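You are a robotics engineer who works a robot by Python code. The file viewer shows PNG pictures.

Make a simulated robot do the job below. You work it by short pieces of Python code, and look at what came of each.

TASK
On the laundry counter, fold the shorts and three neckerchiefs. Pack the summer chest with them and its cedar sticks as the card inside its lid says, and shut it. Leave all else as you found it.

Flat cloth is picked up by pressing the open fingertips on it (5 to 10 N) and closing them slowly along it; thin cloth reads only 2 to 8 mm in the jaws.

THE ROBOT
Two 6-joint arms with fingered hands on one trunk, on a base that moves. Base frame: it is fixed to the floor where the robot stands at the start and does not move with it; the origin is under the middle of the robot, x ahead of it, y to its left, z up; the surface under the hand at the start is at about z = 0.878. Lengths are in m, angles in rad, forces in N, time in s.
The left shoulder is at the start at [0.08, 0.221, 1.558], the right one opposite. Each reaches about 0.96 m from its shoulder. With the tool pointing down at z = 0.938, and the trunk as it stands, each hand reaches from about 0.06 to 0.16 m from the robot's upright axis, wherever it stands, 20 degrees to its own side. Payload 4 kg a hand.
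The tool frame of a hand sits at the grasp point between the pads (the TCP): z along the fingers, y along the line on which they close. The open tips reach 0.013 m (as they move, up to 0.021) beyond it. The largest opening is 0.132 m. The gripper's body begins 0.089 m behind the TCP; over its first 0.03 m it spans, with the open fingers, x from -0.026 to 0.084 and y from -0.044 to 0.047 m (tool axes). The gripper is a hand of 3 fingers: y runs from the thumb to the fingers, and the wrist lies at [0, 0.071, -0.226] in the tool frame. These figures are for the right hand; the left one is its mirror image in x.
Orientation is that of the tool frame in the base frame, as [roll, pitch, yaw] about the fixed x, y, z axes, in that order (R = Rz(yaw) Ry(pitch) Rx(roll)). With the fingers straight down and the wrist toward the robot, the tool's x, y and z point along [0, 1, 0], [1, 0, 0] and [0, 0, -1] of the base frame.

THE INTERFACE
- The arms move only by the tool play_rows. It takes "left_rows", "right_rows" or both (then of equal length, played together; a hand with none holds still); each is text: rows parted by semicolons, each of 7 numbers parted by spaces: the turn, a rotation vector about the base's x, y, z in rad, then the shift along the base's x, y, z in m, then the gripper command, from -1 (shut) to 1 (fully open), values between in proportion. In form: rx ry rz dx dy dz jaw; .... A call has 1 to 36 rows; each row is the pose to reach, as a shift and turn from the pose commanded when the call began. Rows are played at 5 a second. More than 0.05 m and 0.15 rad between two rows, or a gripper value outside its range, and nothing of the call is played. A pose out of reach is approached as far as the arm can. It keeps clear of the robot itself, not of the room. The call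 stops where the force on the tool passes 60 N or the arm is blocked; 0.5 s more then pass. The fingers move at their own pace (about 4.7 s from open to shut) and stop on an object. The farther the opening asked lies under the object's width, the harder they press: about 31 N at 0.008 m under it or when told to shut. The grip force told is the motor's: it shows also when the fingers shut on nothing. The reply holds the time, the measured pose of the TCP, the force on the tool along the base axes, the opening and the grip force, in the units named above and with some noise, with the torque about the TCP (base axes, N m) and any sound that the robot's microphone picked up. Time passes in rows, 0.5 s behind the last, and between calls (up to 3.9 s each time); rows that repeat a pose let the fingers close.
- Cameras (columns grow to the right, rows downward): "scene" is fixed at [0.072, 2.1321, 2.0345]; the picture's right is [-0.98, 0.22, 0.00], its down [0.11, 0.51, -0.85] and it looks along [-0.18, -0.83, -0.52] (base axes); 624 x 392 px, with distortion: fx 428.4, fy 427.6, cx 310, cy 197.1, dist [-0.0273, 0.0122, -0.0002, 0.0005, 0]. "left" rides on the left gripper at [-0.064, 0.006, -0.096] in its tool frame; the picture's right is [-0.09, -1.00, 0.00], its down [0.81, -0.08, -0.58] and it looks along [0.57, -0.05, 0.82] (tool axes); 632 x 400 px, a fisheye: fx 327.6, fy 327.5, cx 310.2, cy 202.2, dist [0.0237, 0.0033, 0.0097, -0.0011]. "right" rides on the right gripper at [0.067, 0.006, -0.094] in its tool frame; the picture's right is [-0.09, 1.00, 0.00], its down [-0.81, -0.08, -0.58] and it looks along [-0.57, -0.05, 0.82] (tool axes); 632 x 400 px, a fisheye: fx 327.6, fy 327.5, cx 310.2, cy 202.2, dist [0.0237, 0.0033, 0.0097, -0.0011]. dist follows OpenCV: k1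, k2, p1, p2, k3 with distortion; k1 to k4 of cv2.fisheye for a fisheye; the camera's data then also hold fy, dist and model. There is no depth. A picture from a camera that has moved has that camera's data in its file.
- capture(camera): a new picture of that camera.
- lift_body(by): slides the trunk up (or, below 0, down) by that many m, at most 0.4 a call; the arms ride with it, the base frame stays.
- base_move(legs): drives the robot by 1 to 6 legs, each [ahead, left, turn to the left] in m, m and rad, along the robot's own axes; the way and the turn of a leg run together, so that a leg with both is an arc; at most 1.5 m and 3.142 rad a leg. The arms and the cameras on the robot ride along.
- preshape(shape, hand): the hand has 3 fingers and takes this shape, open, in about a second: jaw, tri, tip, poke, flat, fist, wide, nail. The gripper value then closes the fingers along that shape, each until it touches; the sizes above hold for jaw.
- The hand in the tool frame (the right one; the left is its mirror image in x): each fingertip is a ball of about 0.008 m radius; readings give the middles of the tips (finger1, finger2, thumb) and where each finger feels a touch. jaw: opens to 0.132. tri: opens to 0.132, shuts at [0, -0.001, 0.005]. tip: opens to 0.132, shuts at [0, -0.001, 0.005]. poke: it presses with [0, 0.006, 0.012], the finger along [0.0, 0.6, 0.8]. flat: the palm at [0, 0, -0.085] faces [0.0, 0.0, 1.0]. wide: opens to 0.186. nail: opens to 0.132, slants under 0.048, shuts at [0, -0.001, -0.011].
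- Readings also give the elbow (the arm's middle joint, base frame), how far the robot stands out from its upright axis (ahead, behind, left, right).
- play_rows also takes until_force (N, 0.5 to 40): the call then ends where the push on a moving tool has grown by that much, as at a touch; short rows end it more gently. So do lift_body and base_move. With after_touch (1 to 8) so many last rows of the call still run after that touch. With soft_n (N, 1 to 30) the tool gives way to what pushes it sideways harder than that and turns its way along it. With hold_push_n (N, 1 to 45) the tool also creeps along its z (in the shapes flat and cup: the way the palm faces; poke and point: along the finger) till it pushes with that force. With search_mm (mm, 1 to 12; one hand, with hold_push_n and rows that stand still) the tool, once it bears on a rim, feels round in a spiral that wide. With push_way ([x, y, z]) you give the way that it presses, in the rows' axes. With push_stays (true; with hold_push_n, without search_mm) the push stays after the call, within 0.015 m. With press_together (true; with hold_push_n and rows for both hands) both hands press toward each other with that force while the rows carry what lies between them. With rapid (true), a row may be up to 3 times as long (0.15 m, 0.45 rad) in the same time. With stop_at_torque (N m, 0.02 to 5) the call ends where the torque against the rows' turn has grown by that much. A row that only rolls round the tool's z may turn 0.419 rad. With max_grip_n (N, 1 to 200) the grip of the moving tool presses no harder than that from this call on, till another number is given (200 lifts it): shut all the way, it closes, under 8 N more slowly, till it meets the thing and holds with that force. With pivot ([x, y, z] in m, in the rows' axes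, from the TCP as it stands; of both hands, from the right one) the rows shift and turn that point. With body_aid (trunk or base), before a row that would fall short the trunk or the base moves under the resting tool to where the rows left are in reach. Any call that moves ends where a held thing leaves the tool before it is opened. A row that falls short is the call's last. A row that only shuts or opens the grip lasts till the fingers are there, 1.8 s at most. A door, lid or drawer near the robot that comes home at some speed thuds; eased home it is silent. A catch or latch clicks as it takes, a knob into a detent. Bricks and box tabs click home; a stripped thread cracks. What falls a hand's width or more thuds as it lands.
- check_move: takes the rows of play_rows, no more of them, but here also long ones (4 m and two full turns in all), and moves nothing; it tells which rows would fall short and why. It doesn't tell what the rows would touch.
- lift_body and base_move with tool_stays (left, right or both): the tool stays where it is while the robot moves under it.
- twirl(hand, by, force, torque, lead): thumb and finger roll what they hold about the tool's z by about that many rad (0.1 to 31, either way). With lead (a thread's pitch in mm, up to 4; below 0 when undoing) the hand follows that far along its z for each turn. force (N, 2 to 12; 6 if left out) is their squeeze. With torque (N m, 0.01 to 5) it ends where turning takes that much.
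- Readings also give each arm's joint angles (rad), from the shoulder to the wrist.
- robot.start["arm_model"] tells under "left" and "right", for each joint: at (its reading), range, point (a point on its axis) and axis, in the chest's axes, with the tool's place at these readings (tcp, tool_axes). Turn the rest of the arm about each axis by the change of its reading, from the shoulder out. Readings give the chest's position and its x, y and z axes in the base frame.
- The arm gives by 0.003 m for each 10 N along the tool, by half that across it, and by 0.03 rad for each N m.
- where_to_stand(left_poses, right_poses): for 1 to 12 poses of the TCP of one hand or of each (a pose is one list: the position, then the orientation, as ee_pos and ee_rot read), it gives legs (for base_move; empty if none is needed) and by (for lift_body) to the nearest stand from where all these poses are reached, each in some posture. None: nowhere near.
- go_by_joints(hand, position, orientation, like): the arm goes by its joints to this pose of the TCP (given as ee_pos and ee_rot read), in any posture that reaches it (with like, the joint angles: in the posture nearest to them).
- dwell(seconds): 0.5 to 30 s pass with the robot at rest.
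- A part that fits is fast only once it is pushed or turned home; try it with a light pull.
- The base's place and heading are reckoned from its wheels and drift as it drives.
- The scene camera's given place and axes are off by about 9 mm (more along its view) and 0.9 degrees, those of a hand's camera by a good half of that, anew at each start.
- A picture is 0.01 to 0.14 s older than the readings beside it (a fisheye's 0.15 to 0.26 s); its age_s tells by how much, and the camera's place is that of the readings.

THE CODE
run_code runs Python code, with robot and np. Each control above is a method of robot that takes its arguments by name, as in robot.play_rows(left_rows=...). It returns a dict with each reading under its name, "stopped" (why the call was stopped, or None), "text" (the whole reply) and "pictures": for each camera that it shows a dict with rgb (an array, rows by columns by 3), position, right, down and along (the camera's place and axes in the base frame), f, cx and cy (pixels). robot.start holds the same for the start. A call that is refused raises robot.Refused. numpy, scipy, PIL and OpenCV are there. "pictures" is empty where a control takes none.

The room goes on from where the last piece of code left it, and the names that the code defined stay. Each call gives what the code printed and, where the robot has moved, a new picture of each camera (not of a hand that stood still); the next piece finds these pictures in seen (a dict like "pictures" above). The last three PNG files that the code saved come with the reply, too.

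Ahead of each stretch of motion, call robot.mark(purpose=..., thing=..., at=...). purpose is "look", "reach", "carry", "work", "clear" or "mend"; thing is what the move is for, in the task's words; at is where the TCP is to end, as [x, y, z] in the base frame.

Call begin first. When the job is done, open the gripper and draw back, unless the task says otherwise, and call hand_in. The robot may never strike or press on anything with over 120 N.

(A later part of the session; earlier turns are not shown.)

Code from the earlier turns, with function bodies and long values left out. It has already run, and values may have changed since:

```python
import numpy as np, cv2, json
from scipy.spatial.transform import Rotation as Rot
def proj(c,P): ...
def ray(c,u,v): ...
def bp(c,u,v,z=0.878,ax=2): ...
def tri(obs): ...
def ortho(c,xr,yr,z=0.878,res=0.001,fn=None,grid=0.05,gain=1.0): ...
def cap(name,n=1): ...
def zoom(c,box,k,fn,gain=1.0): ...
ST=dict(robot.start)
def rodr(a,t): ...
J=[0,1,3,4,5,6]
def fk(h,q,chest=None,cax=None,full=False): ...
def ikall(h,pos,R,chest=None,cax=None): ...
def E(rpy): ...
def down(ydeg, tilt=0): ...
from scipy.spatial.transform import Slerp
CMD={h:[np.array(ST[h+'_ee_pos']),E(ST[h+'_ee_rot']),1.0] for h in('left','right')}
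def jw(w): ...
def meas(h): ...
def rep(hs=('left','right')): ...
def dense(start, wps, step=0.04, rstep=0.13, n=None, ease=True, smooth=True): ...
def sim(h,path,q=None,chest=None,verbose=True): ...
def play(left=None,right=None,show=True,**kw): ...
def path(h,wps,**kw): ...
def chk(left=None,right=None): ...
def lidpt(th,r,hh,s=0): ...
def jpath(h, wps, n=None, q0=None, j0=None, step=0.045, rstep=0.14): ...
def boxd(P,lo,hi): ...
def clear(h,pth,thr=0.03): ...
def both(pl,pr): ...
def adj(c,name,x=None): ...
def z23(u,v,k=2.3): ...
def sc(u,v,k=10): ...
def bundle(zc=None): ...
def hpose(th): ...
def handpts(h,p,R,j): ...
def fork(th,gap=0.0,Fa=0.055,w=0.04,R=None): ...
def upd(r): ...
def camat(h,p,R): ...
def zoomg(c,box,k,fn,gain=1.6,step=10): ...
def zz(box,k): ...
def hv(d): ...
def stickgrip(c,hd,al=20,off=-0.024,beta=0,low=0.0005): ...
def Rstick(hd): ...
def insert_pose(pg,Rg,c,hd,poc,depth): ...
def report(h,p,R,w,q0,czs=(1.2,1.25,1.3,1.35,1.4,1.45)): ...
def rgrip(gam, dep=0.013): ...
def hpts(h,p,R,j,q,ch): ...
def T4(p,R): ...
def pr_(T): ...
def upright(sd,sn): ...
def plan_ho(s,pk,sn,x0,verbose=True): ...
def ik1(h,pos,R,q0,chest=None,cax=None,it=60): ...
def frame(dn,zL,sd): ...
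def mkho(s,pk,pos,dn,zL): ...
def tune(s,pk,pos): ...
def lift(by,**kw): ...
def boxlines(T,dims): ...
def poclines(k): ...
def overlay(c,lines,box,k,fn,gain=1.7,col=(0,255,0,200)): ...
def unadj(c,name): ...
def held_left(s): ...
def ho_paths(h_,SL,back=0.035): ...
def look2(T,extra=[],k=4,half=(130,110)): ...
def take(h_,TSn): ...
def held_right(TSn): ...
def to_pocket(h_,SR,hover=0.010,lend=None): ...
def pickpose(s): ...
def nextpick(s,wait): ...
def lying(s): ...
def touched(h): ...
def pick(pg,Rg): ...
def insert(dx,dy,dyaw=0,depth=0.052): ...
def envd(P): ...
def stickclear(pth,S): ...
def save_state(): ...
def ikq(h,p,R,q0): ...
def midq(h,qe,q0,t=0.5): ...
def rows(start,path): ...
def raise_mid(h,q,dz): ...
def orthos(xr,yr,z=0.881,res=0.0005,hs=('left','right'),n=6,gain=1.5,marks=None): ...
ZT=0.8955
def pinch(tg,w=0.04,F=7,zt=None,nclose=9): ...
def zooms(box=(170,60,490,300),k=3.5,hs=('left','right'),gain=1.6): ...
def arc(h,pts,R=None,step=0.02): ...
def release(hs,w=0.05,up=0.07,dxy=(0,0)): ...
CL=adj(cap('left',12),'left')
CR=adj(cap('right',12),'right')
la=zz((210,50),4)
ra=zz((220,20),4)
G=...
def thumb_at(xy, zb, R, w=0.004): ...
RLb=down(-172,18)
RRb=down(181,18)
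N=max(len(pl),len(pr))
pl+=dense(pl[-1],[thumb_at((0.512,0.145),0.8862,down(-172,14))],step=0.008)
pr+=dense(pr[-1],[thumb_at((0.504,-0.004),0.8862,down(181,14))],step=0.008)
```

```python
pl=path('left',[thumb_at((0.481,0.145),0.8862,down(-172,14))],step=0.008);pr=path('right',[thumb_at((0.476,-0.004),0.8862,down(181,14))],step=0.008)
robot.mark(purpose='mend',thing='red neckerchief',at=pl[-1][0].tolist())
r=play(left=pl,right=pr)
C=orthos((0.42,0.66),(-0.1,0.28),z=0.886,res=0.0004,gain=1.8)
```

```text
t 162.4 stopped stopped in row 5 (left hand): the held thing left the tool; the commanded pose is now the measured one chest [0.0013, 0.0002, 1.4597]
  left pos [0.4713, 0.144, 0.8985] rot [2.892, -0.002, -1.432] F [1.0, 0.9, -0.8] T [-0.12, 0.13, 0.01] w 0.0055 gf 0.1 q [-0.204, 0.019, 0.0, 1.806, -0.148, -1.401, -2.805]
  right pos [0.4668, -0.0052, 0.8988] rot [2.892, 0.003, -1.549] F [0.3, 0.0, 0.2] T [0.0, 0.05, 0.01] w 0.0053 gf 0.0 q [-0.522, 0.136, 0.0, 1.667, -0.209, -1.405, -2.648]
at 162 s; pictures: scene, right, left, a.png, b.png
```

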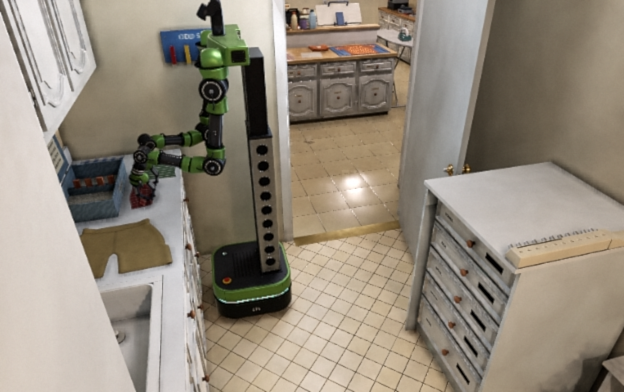

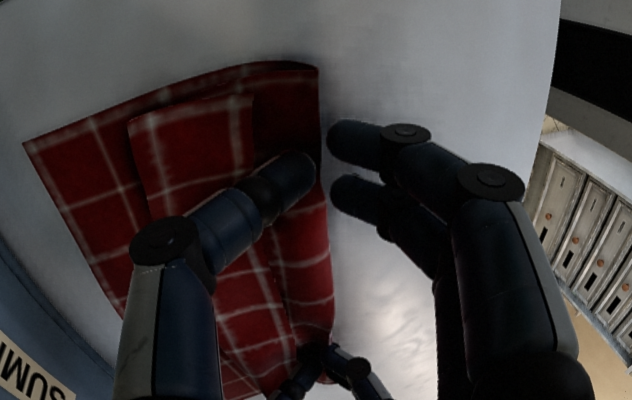

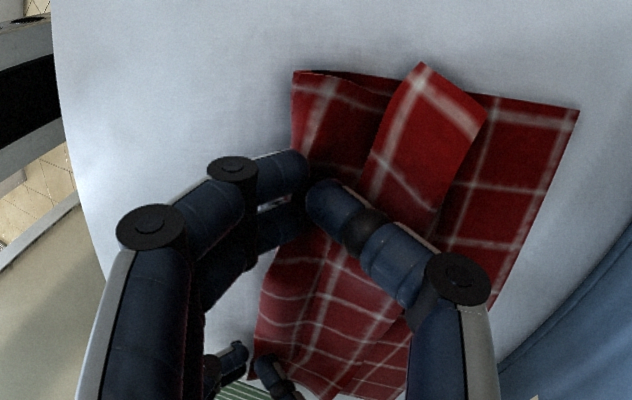

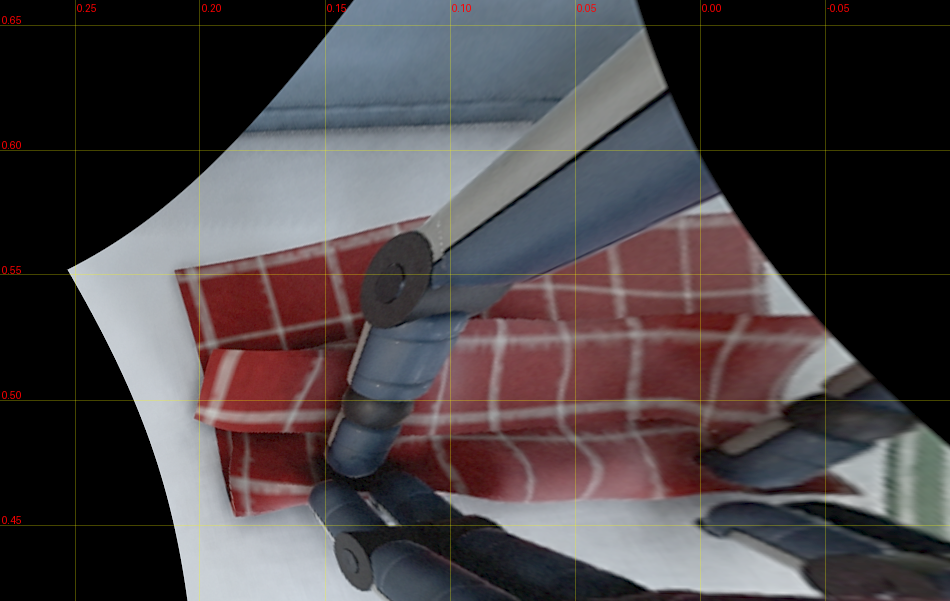

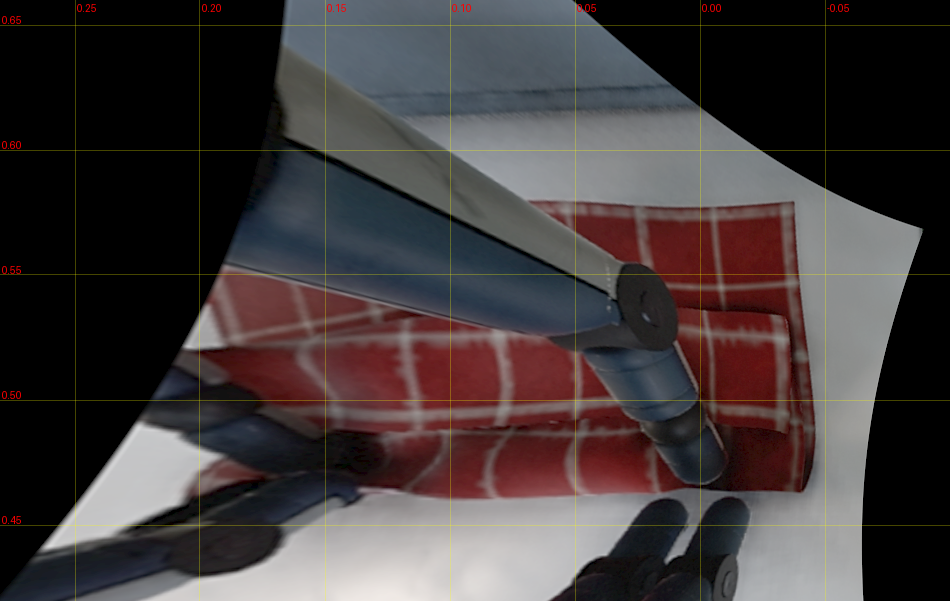

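```python
for h in CMD: CMD[h][2]=jw(0.005)
tg={'left':((0.464,0.163),down(-173,1.5)),'right':((0.468,-0.008),down(182,1.5))}
robot.mark(purpose='mend',thing='red neckerchief',at=[0.464,0.163,0.894])
a={h:path(h,[(CMD[h][0]+[0,0,0.012],None,jw(0.016)),([xy[0],xy[1],0.918],R,jw(0.02))],step=0.015) for h,(xy,R) in tg.items()}
r=play(**a)
C=orthos((0.42,0.66),(-0.1,0.28),z=0.886,res=0.0004,gain=1.8,marks=[(0.482,0.165),(0.446,0.173),(0.446,0.149),(0.486,-0.008),(0.450,0.004),(0.450,-0.02)])
```

```text
t 163.8 stopped None chest [0.0014, 0.0001, 1.4597]
  left pos [0.4637, 0.1628, 0.9178] rot [3.115, 0.002, -1.449] F [1.0, -0.1, -1.6] T [0.04, 0.07, -0.01] w 0.0209 gf 0.0 q [-0.206, -0.136, 0.0, 2.0, -0.216, -1.227, -2.808]
  right pos [0.4681, -0.0076, 0.918] rot [3.117, 0.003, -1.533] F [0.0, 0.0, 0.0] T [0.0, 0.01, 0.0] w 0.0202 gf 0.0 q [-0.578, 0.019, 0.0, 1.838, -0.34, -1.271, -2.599]
at 164 s; pictures: scene, right, left, a.png, b.png
```

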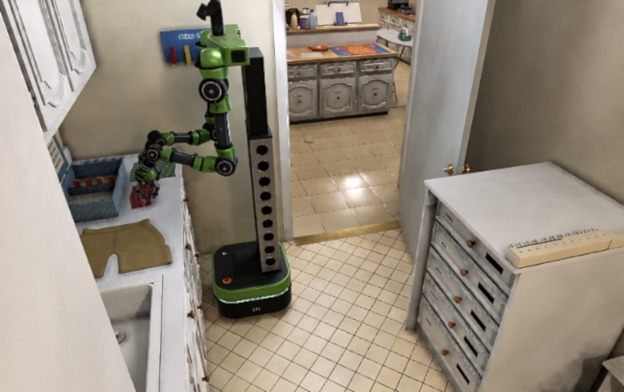

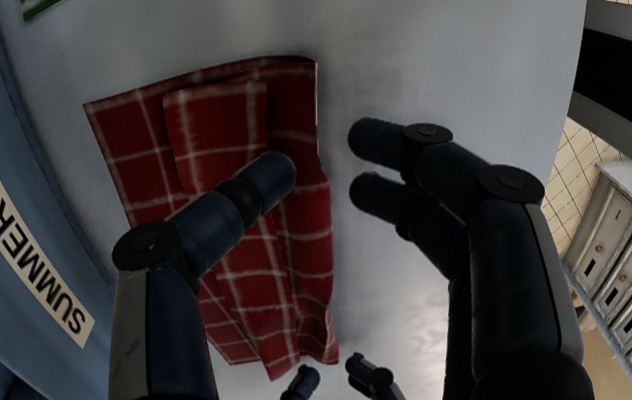

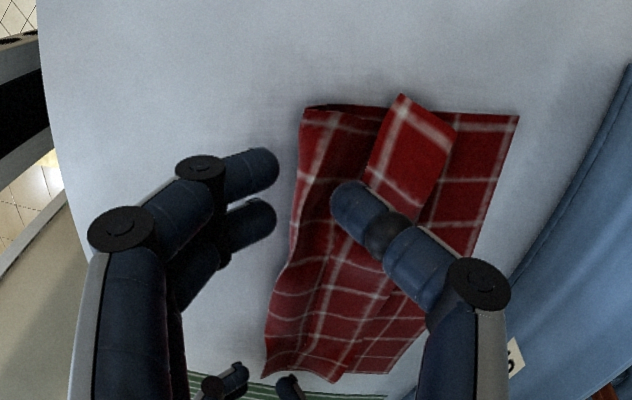

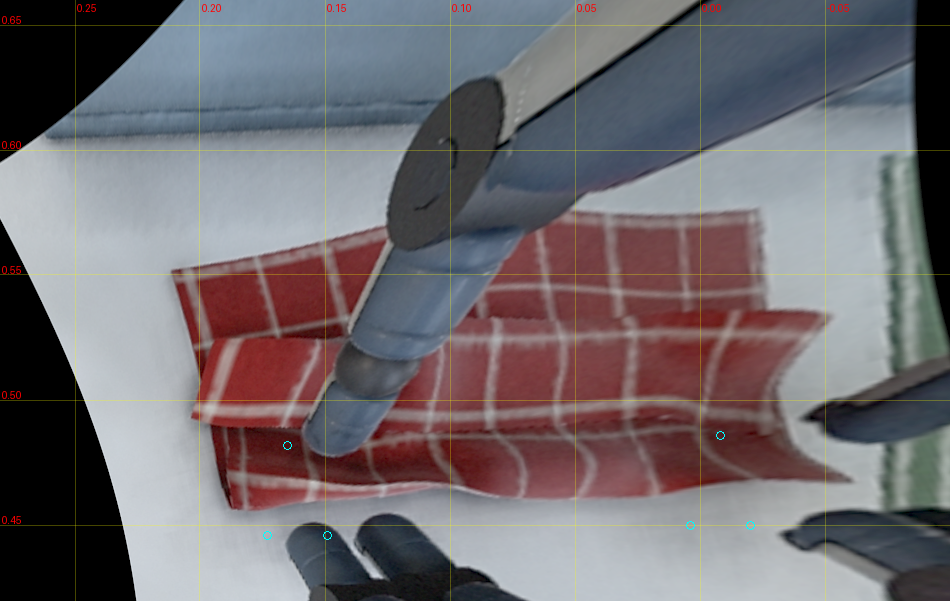

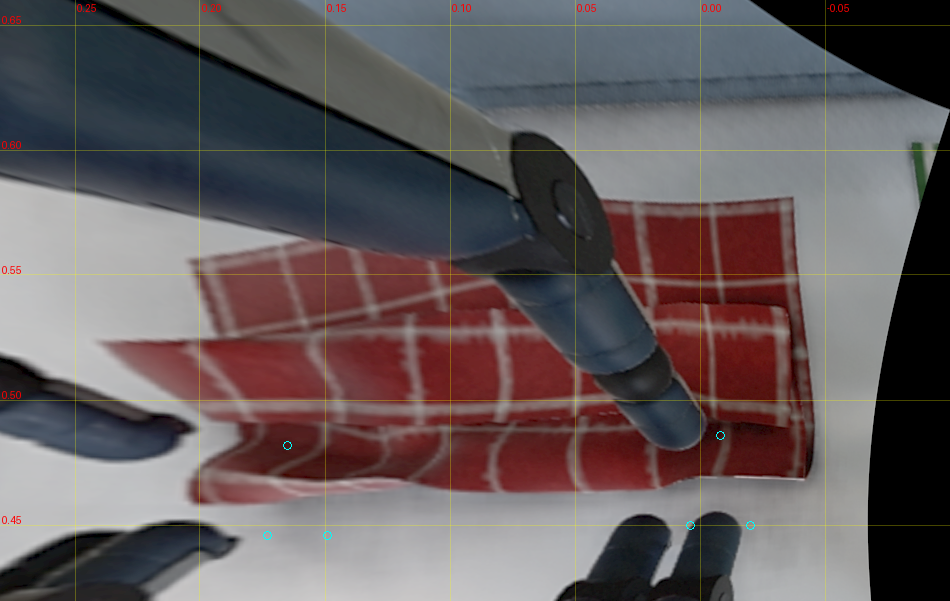

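```python
tg={'left':((0.465,0.160),down(-173,1.5)),'right':((0.470,-0.010),down(182,1.5))}
def pinch(tg,w=0.04,F=7,zt=None,nclose=None):
    zt=ZT if zt is None else zt;a={};nclose=nclose or int(np.ceil(w/0.0045))
    for h,(xy,R) in tg.items():
        wp=[([xy[0],xy[1],zt+0.018],R,jw(w))] if CMD[h][0][2]>zt+0.025 else []
        a[h]=path(h,wp+[([xy[0],xy[1],zt+0.001],R,jw(w))],step=0.02)
    play(**a,show=False)
    a={h:[tuple(CMD[h])]*4+[(CMD[h][0],CMD[h][1],jw(x)) for x in np.linspace(w,0,nclose+1)[1:]]+[(CMD[h][0],CMD[h][1],-1)]*1 for h in tg}
    r=play(**a,hold_push_n=F,max_grip_n=200)
    for h in tg: print(h,ST[h+'_fingertips'],ST.get(h+'_touch'))
    return r
r=pinch(tg,w=0.02)
if min(ST['left_grip_width'],ST['right_grip_width'])>0.0015:
    pl=arc('left',[[0.468,0.160,0.92],[0.49,0.163,0.98],[0.515,0.165,1.03]],down(-173,0),step=0.025);pr=arc('right',[[0.473,-0.010,0.92],[0.494,-0.009,0.98],[0.519,-0.008,1.03]],down(182,0),step=0.025)
    robot.mark(purpose='mend',thing='red neckerchief',at=pl[-1][0].tolist())
    r=play(left=pl,right=pr)
C=zooms(box=(0,0,632,400),k=2)
S=adj(cap('scene',8),'scene');zoom(S,(110,140,190,220),13,'c.png',1.3)
```

```text
t 168.1 stopped None chest [-0.0003, -0.0, 1.4597]
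  left pos [0.4643, 0.1601, 0.8896] rot [3.117, 0.0, -1.449] F [-0.8, 0.7, 4.6] T [-0.11, -0.01, -0.05] w 0.0062 gf 31.0 q [-0.211, -0.141, 0.0, 1.922, -0.227, -1.143, -2.782]
  right pos [0.469, -0.0097, 0.8898] rot [3.117, 0.005, -1.533] F [-1.0, -0.4, 6.2] T [0.01, 0.04, 0.03] w 0.0057 gf 30.4 q [-0.569, 0.01, 0.0, 1.763, -0.344, -1.19, -2.576]
left [[-0.0118, 0.0061, 0.0022], [0.0121, 0.0056, 0.0033], [0.0, -0.0044, -0.0004]] [None, [0.01, 0.0017, 0.009], None]
right [[0.0117, 0.0064, 0.0033], [-0.0118, 0.0062, 0.0034], [-0.0002, -0.0053, 0.0003]] [None, [-0.0087, 0.0029, 0.01], None]
t 170.3 stopped None chest [0.0013, 0.0004, 1.4597]
  left pos [0.5149, 0.165, 1.0263] rot [3.138, 0.003, -1.449] F [0.6, 0.0, -2.5] T [0.02, -0.01, -0.04] w 0.006 gf 30.8 q [-0.178, 0.08, 0.0, 2.096, -0.194, -1.506, -2.897]
  right pos [0.52, -0.0079, 1.028] rot [-3.138, -0.002, -1.543] F [-0.6, -0.2, 0.3] T [0.0, -0.03, 0.0] w 0.0053 gf 30.8 q [-0.52, 0.211, 0.0, 1.93, -0.312, -1.504, -2.731]
at 171 s; pictures: scene, right, left, a.png, b.png, c.png
```

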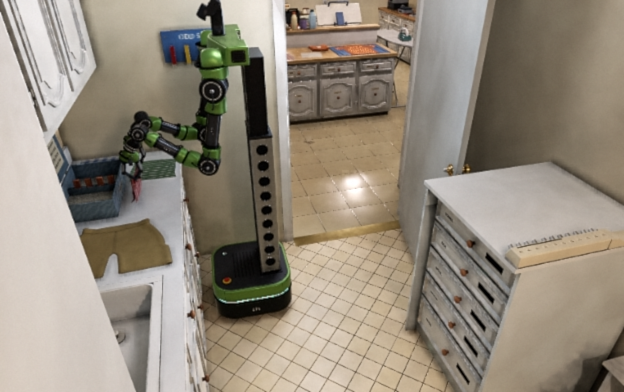

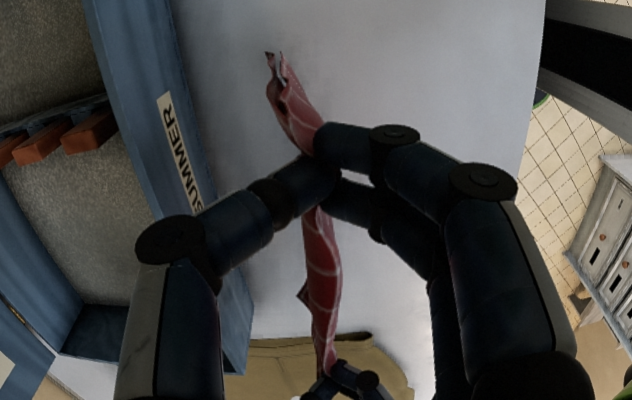

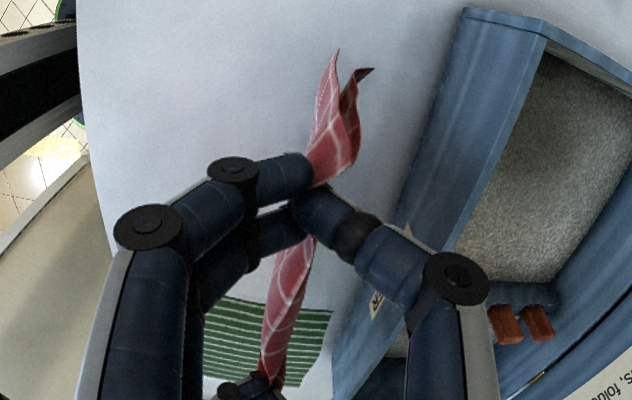

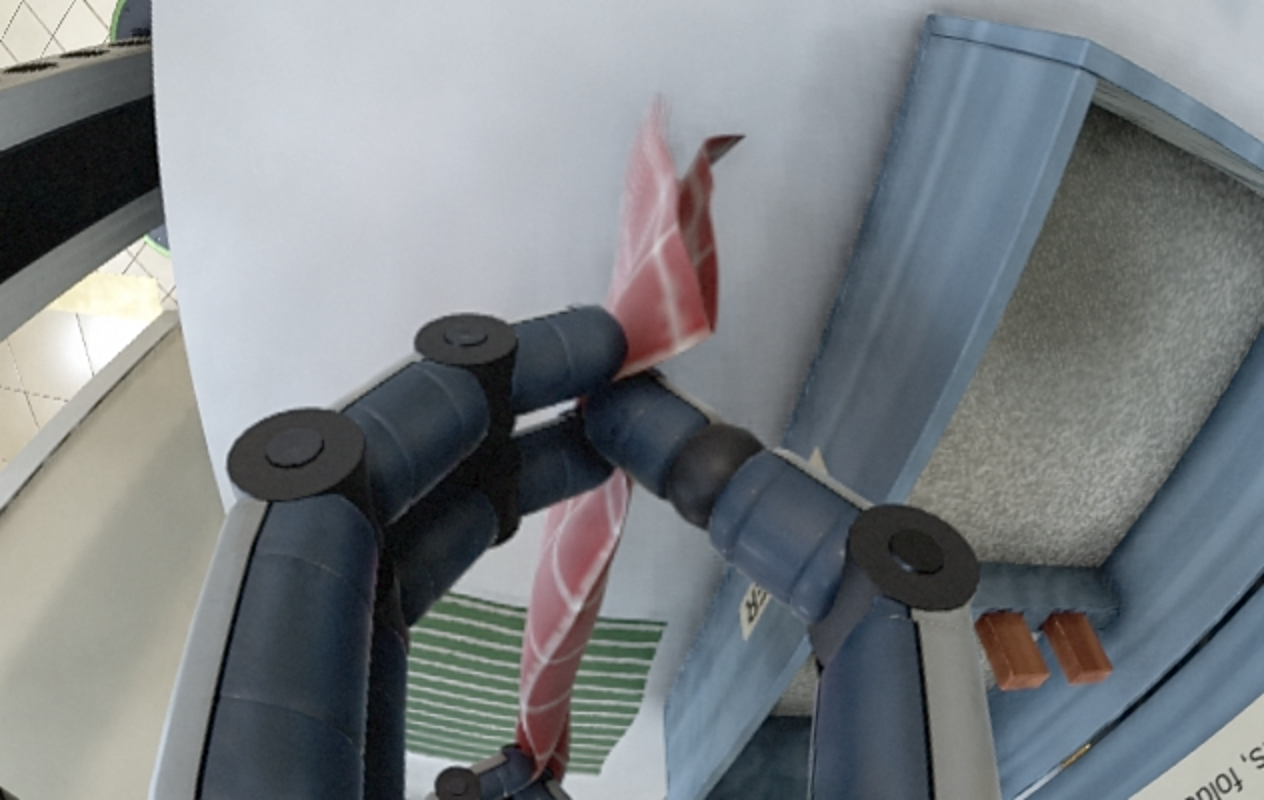

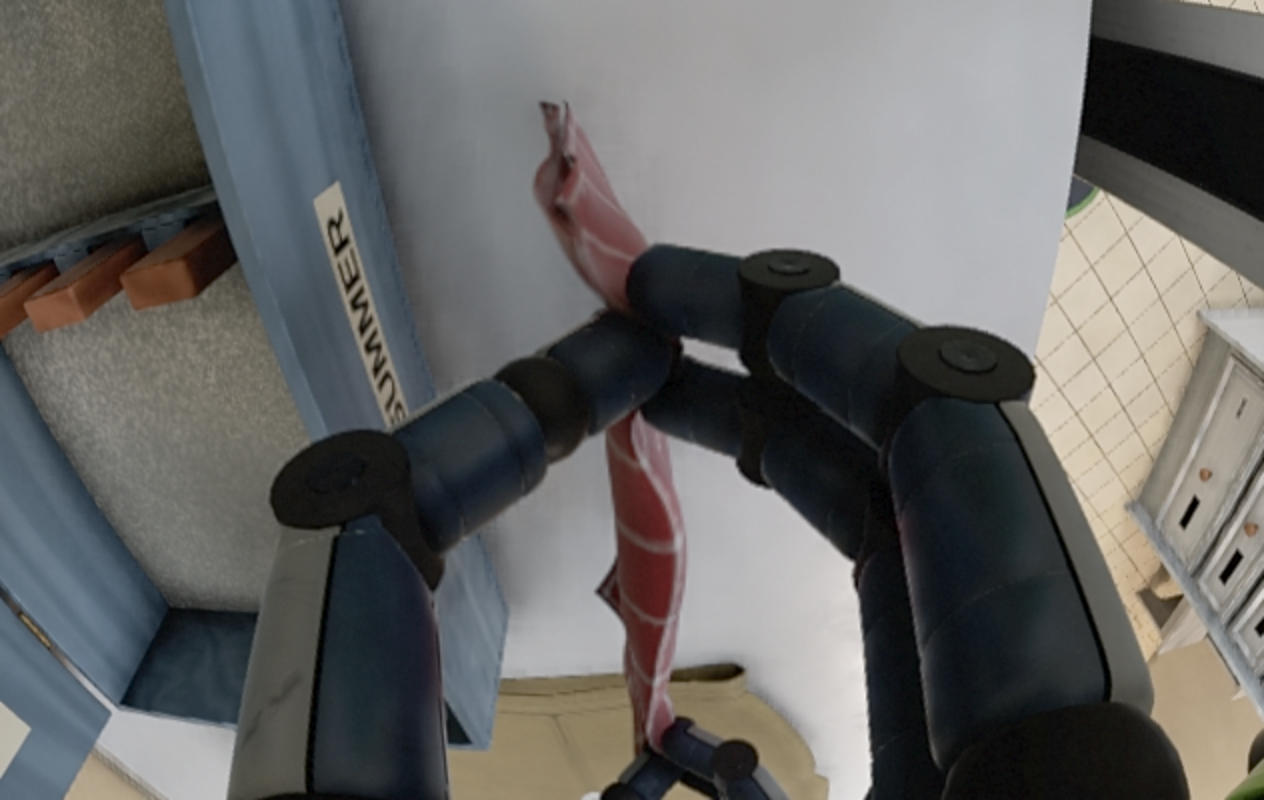

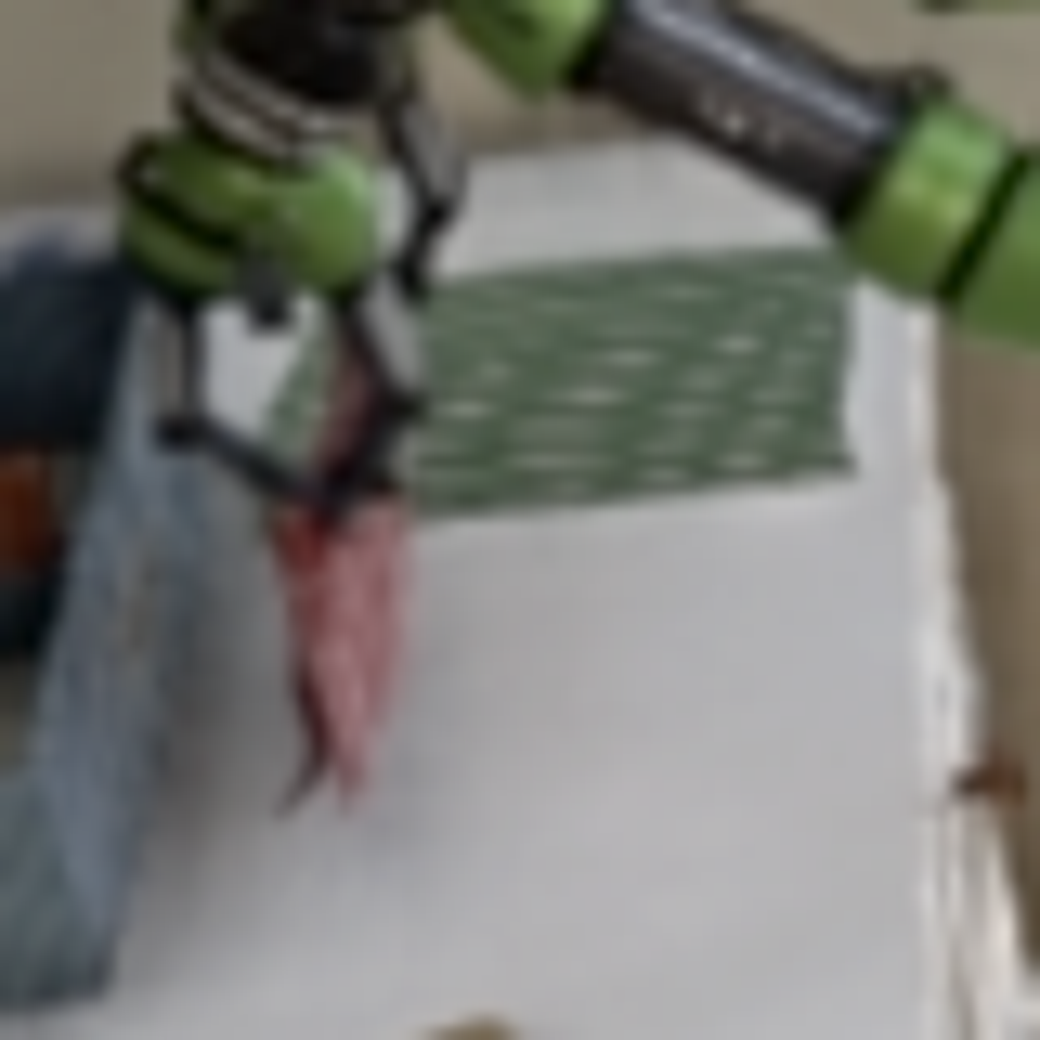

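```python
def laydown(h,pts,Rend,step=0.016):
    p,R,j=CMD[h];sl=Slerp([0,1],Rot.from_matrix([R,Rend]));n=len(pts)
    return path(h,[(np.array(x,float),sl((i+1)/n).as_matrix(),j) for i,x in enumerate(pts)],step=step)
pl=laydown('left',[[0.500,0.166,0.995],[0.445,0.166,0.943],[0.395,0.166,0.905]],down(-172,-20))
pr=laydown('right',[[0.505,-0.008,0.995],[0.451,-0.008,0.943],[0.402,-0.008,0.905]],down(182,-20))
clear('left',pl);clear('right',pr);both(pl,pr);chk(pl,pr)
```

```text
left n 13 bad rows [] maxerr 0.0002 max dq 0.10 qend [-0.41 -0.52  2.14 -0.7  -0.77 -2.3 ] q5 range -1.47 -0.77 wrist [0.25 0.15 1.09] [0.44 0.16 1.25]
   near: {'counter': (0.012, 'f1', 12)}
right n 12 bad rows [] maxerr 0.0002 max dq 0.09 qend [-0.86 -0.29  1.98 -0.84 -1.02 -2.12] q5 range -1.47 -1.02 wrist [ 0.26 -0.01  1.09] [ 0.44 -0.01  1.25]
   near: {'counter': (0.012, 'f1', 11)}
   arms apart: (0.055, 12, (np.int64(13), np.int64(13)))
Traceback (most recent call last):
  File "code84", line 7, in <module>
    clear('left',pl);clear('right',pr);both(pl,pr);chk(pl,pr)
                                                   ~~~^^^^^^^
  File "code7", line 61, in chk
    print(robot.check_move(**a)['text'])
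          ~~~~~~~~~~~~~~~~^^^^^
Refused: give rows for one hand, or as many for the one as for the other
at 171 s; pictures: none, as the robot has not moved
```

```python
def pair(fl,fr):
    a,b=fl(None),fr(None);N=max(len(a),len(b));a,b=fl(N),fr(N);N=max(len(a),len(b));return fl(N),fr(N)
def laydown(h,pts,Rend,step=0.016,n=None):
    p,R,j=CMD[h];sl=Slerp([0,1],Rot.from_matrix([R,Rend]));k=len(pts)
    return path(h,[(np.array(x,float),sl((i+1)/k).as_matrix(),j) for i,x in enumerate(pts)],step=step,n=n)
pl,pr=pair(lambda n:laydown('left',[[0.503,0.166,0.995],[0.452,0.166,0.943],[0.403,0.166,0.905]],down(-172,-20),n=n),lambda n:laydown('right',[[0.508,-0.008,0.995],[0.458,-0.008,0.943],[0.410,-0.008,0.905]],down(182,-20),n=n))
chk(pl,pr)
robot.mark(purpose='work',thing='red neckerchief',at=pl[-1][0].tolist())
r=play(left=pl,right=pr)
C=orthos((0.34,0.60),(-0.1,0.28),z=0.884,res=0.0004,gain=1.6)
```

```text
every row is in reach
left fingertips at the last pose, as now bent (base frame): [[0.398, 0.177, 0.898], [0.401, 0.154, 0.898], [0.407, 0.167, 0.903]]
right fingertips at the last pose, as now bent (base frame): [[0.407, -0.02, 0.898], [0.406, 0.004, 0.898], [0.414, -0.008, 0.904]]
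t 178.2 stopped None chest [0.0003, 0.0002, 1.4597]
  left pos [0.4026, 0.1655, 0.9023] rot [-2.794, 0.0, -1.435] F [1.3, -0.1, -2.2] T [0.06, -0.04, -0.01] w 0.006 gf 31.0 q [-0.393, -0.504, 0.0, 2.121, -0.686, -0.761, -2.321]
  right pos [0.41, -0.0085, 0.9035] rot [-2.791, -0.002, -1.54] F [0.1, 0.0, 0.2] T [0.02, 0.02, 0.02] w 0.0053 gf 31.2 q [-0.841, -0.274, 0.0, 1.963, -0.838, -1.007, -2.126]
at 179 s; pictures: scene, right, left, a.png, b.png
```

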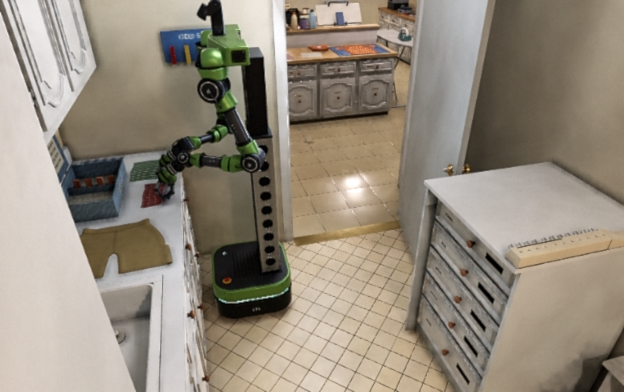

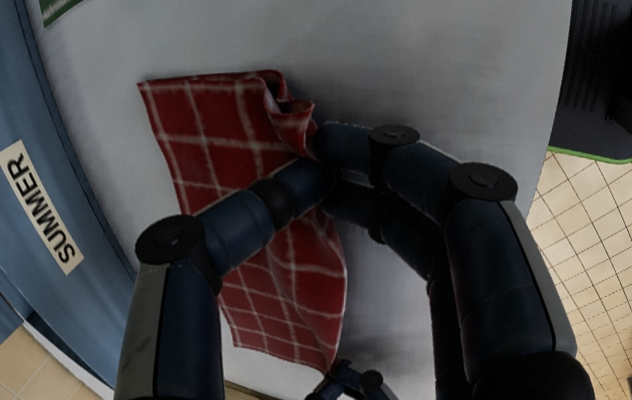

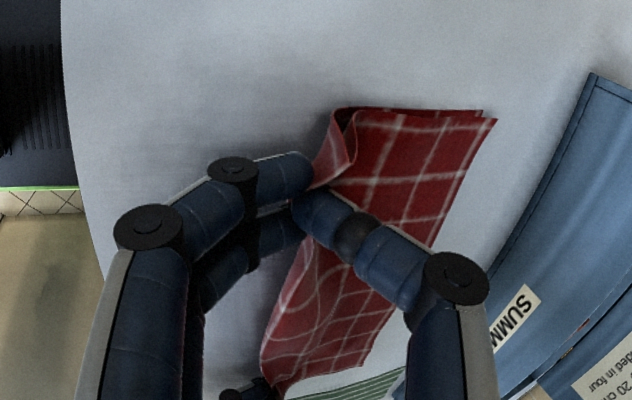

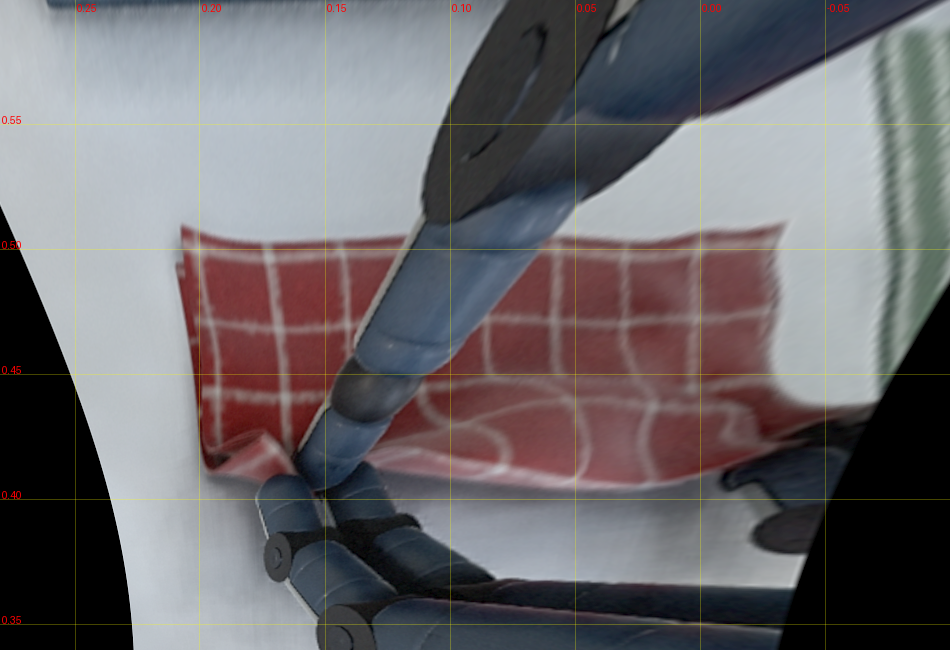

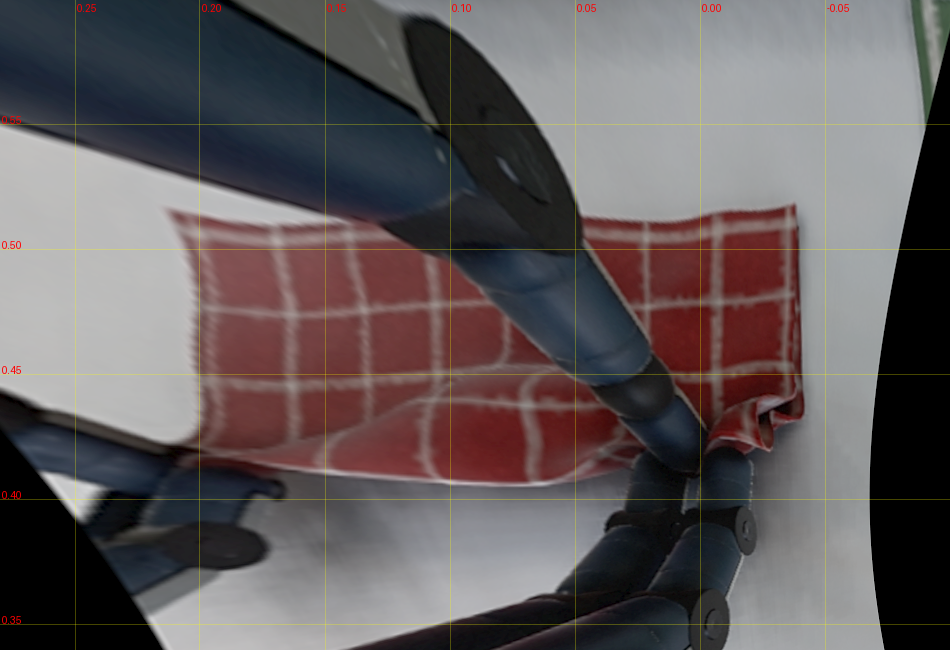

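```python
def letgo(hs,pull,up=0.06,w=0.04,dz=-0.003,ends=None):
    a={};pull=np.array(pull,float)
    for h in hs:
        p,R,j=CMD[h];u=pull/max(np.linalg.norm(pull),1e-9);p1=p+pull+[0,0,dz]
        a[h]=[(p+pull*0.5+[0,0,dz/2],R,j),(p1,R,j),(p1+u*0.003,R,jw(0.012)),(p1+u*0.007,R,jw(0.02)),(p1+u*0.012+[0,0,0.003],R,jw(0.026)),(p1+u*0.018+[0,0,0.012],R,jw(0.03))]
        a[h]+=dense(a[h][-1],[(p1+u*0.022+[0,0,up],R,jw(w))] if not ends else [(p1+u*0.022+[0,0,0.035],R,jw(0.034))]+ends[h],step=0.025)
    return a
a=letgo(('left','right'),[-0.012,0,0],ends={'left':[([0.41,0.175,0.975],down(-172,-3),jw(0.035))],'right':[([0.415,-0.01,0.975],down(182,-3),jw(0.035))]})
clear('left',a['left']);clear('right',a['right'])
robot.mark(purpose='clear',thing='red neckerchief',at=a['left'][-1][0].tolist())
r=play(**a)
C=orthos((0.34,0.60),(-0.1,0.28),z=0.884,res=0.0004,gain=1.6)
```

```text
left n 11 bad rows [] maxerr 0.0002 max dq 0.21 qend [-0.23 -0.29  2.29 -0.26 -1.29 -2.8 ] q5 range -1.29 -0.77 wrist [0.23 0.15 1.09] [0.33 0.16 1.2 ]
   near: {'counter': (0.005, 'f1', 3)}
right n 11 bad rows [] maxerr 0.0002 max dq 0.16 qend [-0.68 -0.09  2.11 -0.43 -1.4  -2.56] q5 range -1.4 -1.01 wrist [ 0.23 -0.01  1.09] [ 0.33 -0.01  1.2 ]
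   near: {'counter': (0.005, 'f1', 3)}
t 181.5 stopped None chest [0.0005, 0.0001, 1.4598]
  left pos [0.4097, 0.1753, 0.9726] rot [-3.091, 0.0, -1.429] F [0.6, 0.5, -2.2] T [-0.06, -0.03, -0.05] w 0.0343 gf 0.0 q [-0.227, -0.297, 0.0, 2.286, -0.258, -1.285, -2.793]
  right pos [0.4153, -0.0103, 0.9729] rot [-3.089, -0.004, -1.541] F [0.3, -0.2, -0.1] T [0.03, 0.05, 0.01] w 0.035 gf 0.0 q [-0.691, -0.096, 0.0, 2.108, -0.442, -1.396, -2.545]
at 181 s; pictures: scene, right, left, a.png, b.png
```

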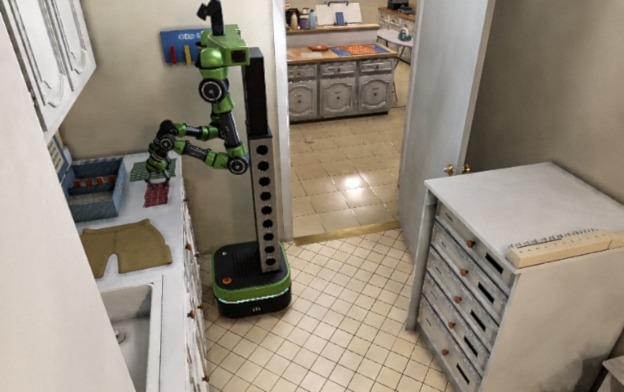

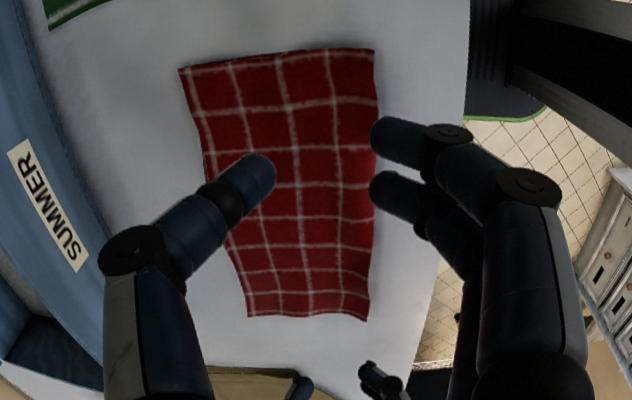

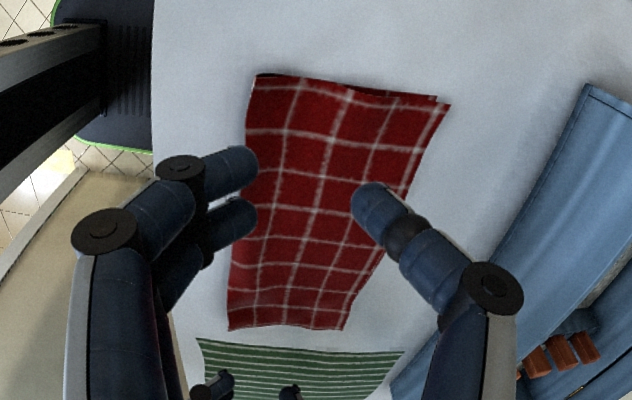

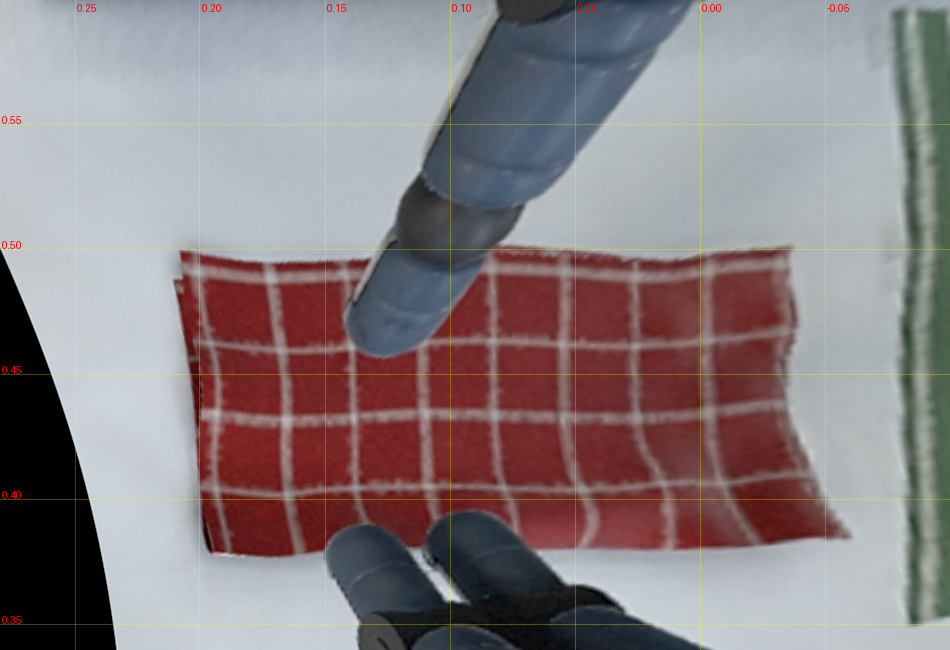

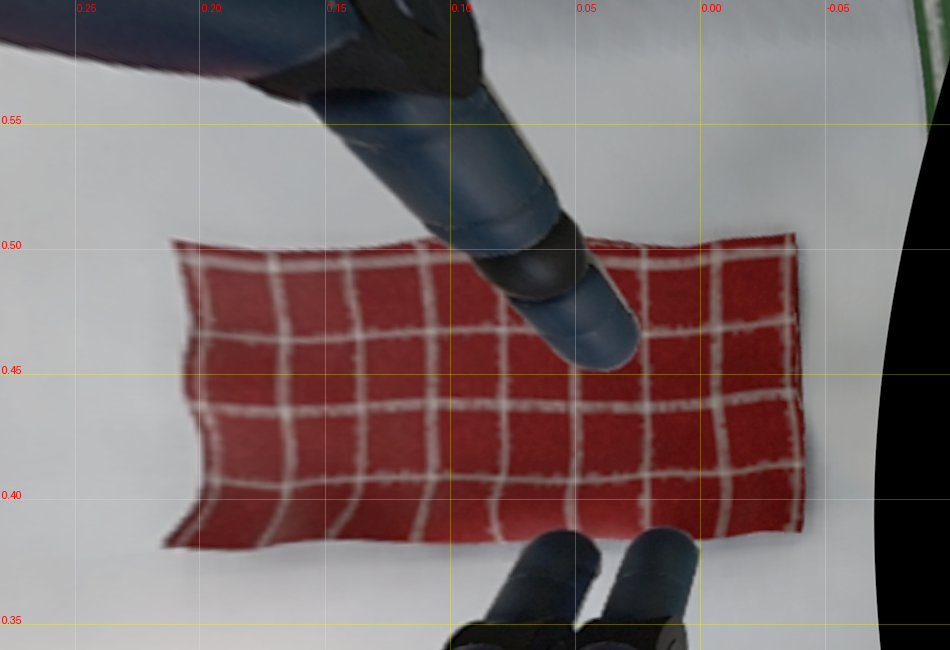

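```python
def tryik(h,p,R,cz,q0,base=(0,0)):
    q,e=ik1(h,np.array(p,float),R,q0,np.array([0.002+base[0],base[1],cz]),it=150);return (np.round(q[J],2).tolist() if e<1e-3 else '-')
for cz in(1.46,1.5,1.54,1.58):
    print(cz)
    for z in(0.89,1.0):
        print('  pinch z',z,'R',tryik('right',[0.44,0.0815,z],down(92),cz,[-0.7,0.2,0,1.5,-0.5,-1.8,-0.8]),'L',tryik('left',[0.44,0.0815,z],down(-88),cz,[-0.5,0.2,0,1.5,-0.5,-1.8,-1.0]))
    for x,z,t in((0.84,1.02,-20),(0.79,0.95,-20),(0.74,0.905,-20)):
        print('  lay',x,'R',tryik('right',[x,-0.10,z],down(182,t),cz,[-0.2,0.5,0,1.0,-0.3,-0.8,-2.6]),'L',tryik('left',[x,-0.10,z],down(182,t),cz,[-0.5,0.5,0,1.0,-0.5,-0.8,-2.2]))
```

```text
1.46
  pinch z 0.89 R - L -
  pinch z 1.0 R - L -
  lay 0.84 R [-0.19, 0.75, 0.92, -0.22, -0.64, -2.89] L -
  lay 0.79 R [-0.2, 0.57, 1.03, -0.27, -0.58, -2.83] L -
  lay 0.74 R [-0.22, 0.42, 1.15, -0.31, -0.55, -2.78] L [-0.56, 0.78, 0.52, -1.03, -0.6, -1.87]
1.5
  pinch z 0.89 R [-0.81, 0.39, 1.15, -0.53, -2.0, -0.91] L [-0.52, 0.1, 1.54, -0.63, -1.98, -1.17]
  pinch z 1.0 R - L -
  lay 0.84 R [-0.19, 0.76, 0.78, -0.27, -0.52, -2.83] L -
  lay 0.79 R [-0.2, 0.6, 0.87, -0.34, -0.45, -2.75] L -
  lay 0.74 R [-0.22, 0.45, 0.99, -0.4, -0.42, -2.68] L -
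1.54
  pinch z 0.89 R [-0.81, 0.42, 0.98, -0.5, -1.89, -0.84] L [-0.52, 0.11, 1.41, -0.61, -1.88, -1.09]
  pinch z 1.0 R - L -
  lay 0.84 R [-0.19, 0.81, 0.57, -0.38, -0.36, -2.71] L -
  lay 0.79 R [-0.2, 0.66, 0.65, -0.51, -0.3, -2.56] L -
  lay 0.74 R [-0.22, 0.5, 0.78, -0.6, -0.29, -2.46] L -
1.58
  pinch z 0.89 R [-0.81, 0.48, 0.76, -0.49, -1.74, -0.76] L [-0.53, 0.14, 1.26, -0.59, -1.77, -1.02]
  pinch z 1.0 R - L -
  lay 0.84 R - L -
  lay 0.79 R - L -
  lay 0.74 R [-0.22, 0.65, 0.37, -1.7, -0.16, -1.35] L -
at 181 s; pictures: none, as the robot has not moved
```

```python
robot.mark(purpose='reach',thing='red neckerchief',at=[0.441,0.0815,0.894])
r=lift(0.085)
R92=down(92,1.5)
pl=jpath('left',[([0.47,0.36,1.03],down(-165,0),jw(0.035))],step=0.035)
pr=jpath('right',[([0.43,0.03,1.0],down(135,0),None),([0.441,0.0815,0.925],R92,jw(0.036))])
clear('left',pl);clear('right',pr);both(pl,pr)
if max(sim('right',pr,verbose=False)[1].max(),sim('left',pl,verbose=False)[1].max())<0.002:
    r=play(left=pl,right=pr)
    C=orthos((0.34,0.60),(-0.1,0.28),z=0.884,res=0.0004,gain=1.6,marks=[(0.441,0.0815)])
```

```text
t 183.2 stopped None chest [0.001, 0.0003, 1.5448]
  left pos [0.4102, 0.1748, 1.0568] rot [-3.089, 0.0, -1.429] F [1.1, -0.2, -2.3] T [0.06, 0.04, -0.04] w 0.0343 gf 0.0 q [-0.23, -0.297, 0.0, 2.285, -0.262, -1.281, -2.787]
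  right pos [0.4154, -0.0102, 1.0581] rot [-3.088, -0.004, -1.541] F [0.2, -0.4, -0.3] T [0.05, 0.03, 0.0] w 0.035 gf 0.2 q [-0.693, -0.096, 0.0, 2.108, -0.443, -1.396, -2.543]
UNREACHABLE left [0.47, 0.36, 1.03] 0.07335918871236738
left n 7 bad rows [] maxerr 0.0000 max dq 0.11 qend [ 0.36 -0.06  2.01  0.06 -1.25 -3.  ] q5 range -1.28 -1.25 wrist [0.34 0.18 1.26] [0.4  0.34 1.28]
   near: {}
right n 13 bad rows [] maxerr 0.0000 max dq 0.15 qend [-0.79  0.38  1.13 -0.51 -1.96 -0.9 ] q5 range -1.96 -1.43 wrist [ 0.34 -0.    1.15] [0.44 0.15 1.28]
   near: {}
   arms apart: (0.076, 0, (np.int64(13), np.int64(13)))
t 186.3 stopped None chest [0.0014, 0.0008, 1.5448]
  left pos [0.479, 0.3418, 1.0333] rot [3.126, -0.147, -1.134] F [1.0, 0.2, -2.4] T [-0.05, 0.02, -0.04] w 0.0343 gf 0.0 q [0.361, -0.066, 0.0, 2.012, 0.068, -1.253, -3.011]
  right pos [0.4417, 0.082, 0.9247] rot [3.121, 0.004, -3.105] F [0.0, -0.4, 0.3] T [0.06, 0.0, 0.02] w 0.0357 gf 0.1 q [-0.799, 0.379, 0.0, 1.133, -0.515, -1.963, -0.895]
at 186 s; pictures: scene, right, left, a.png, b.png
```

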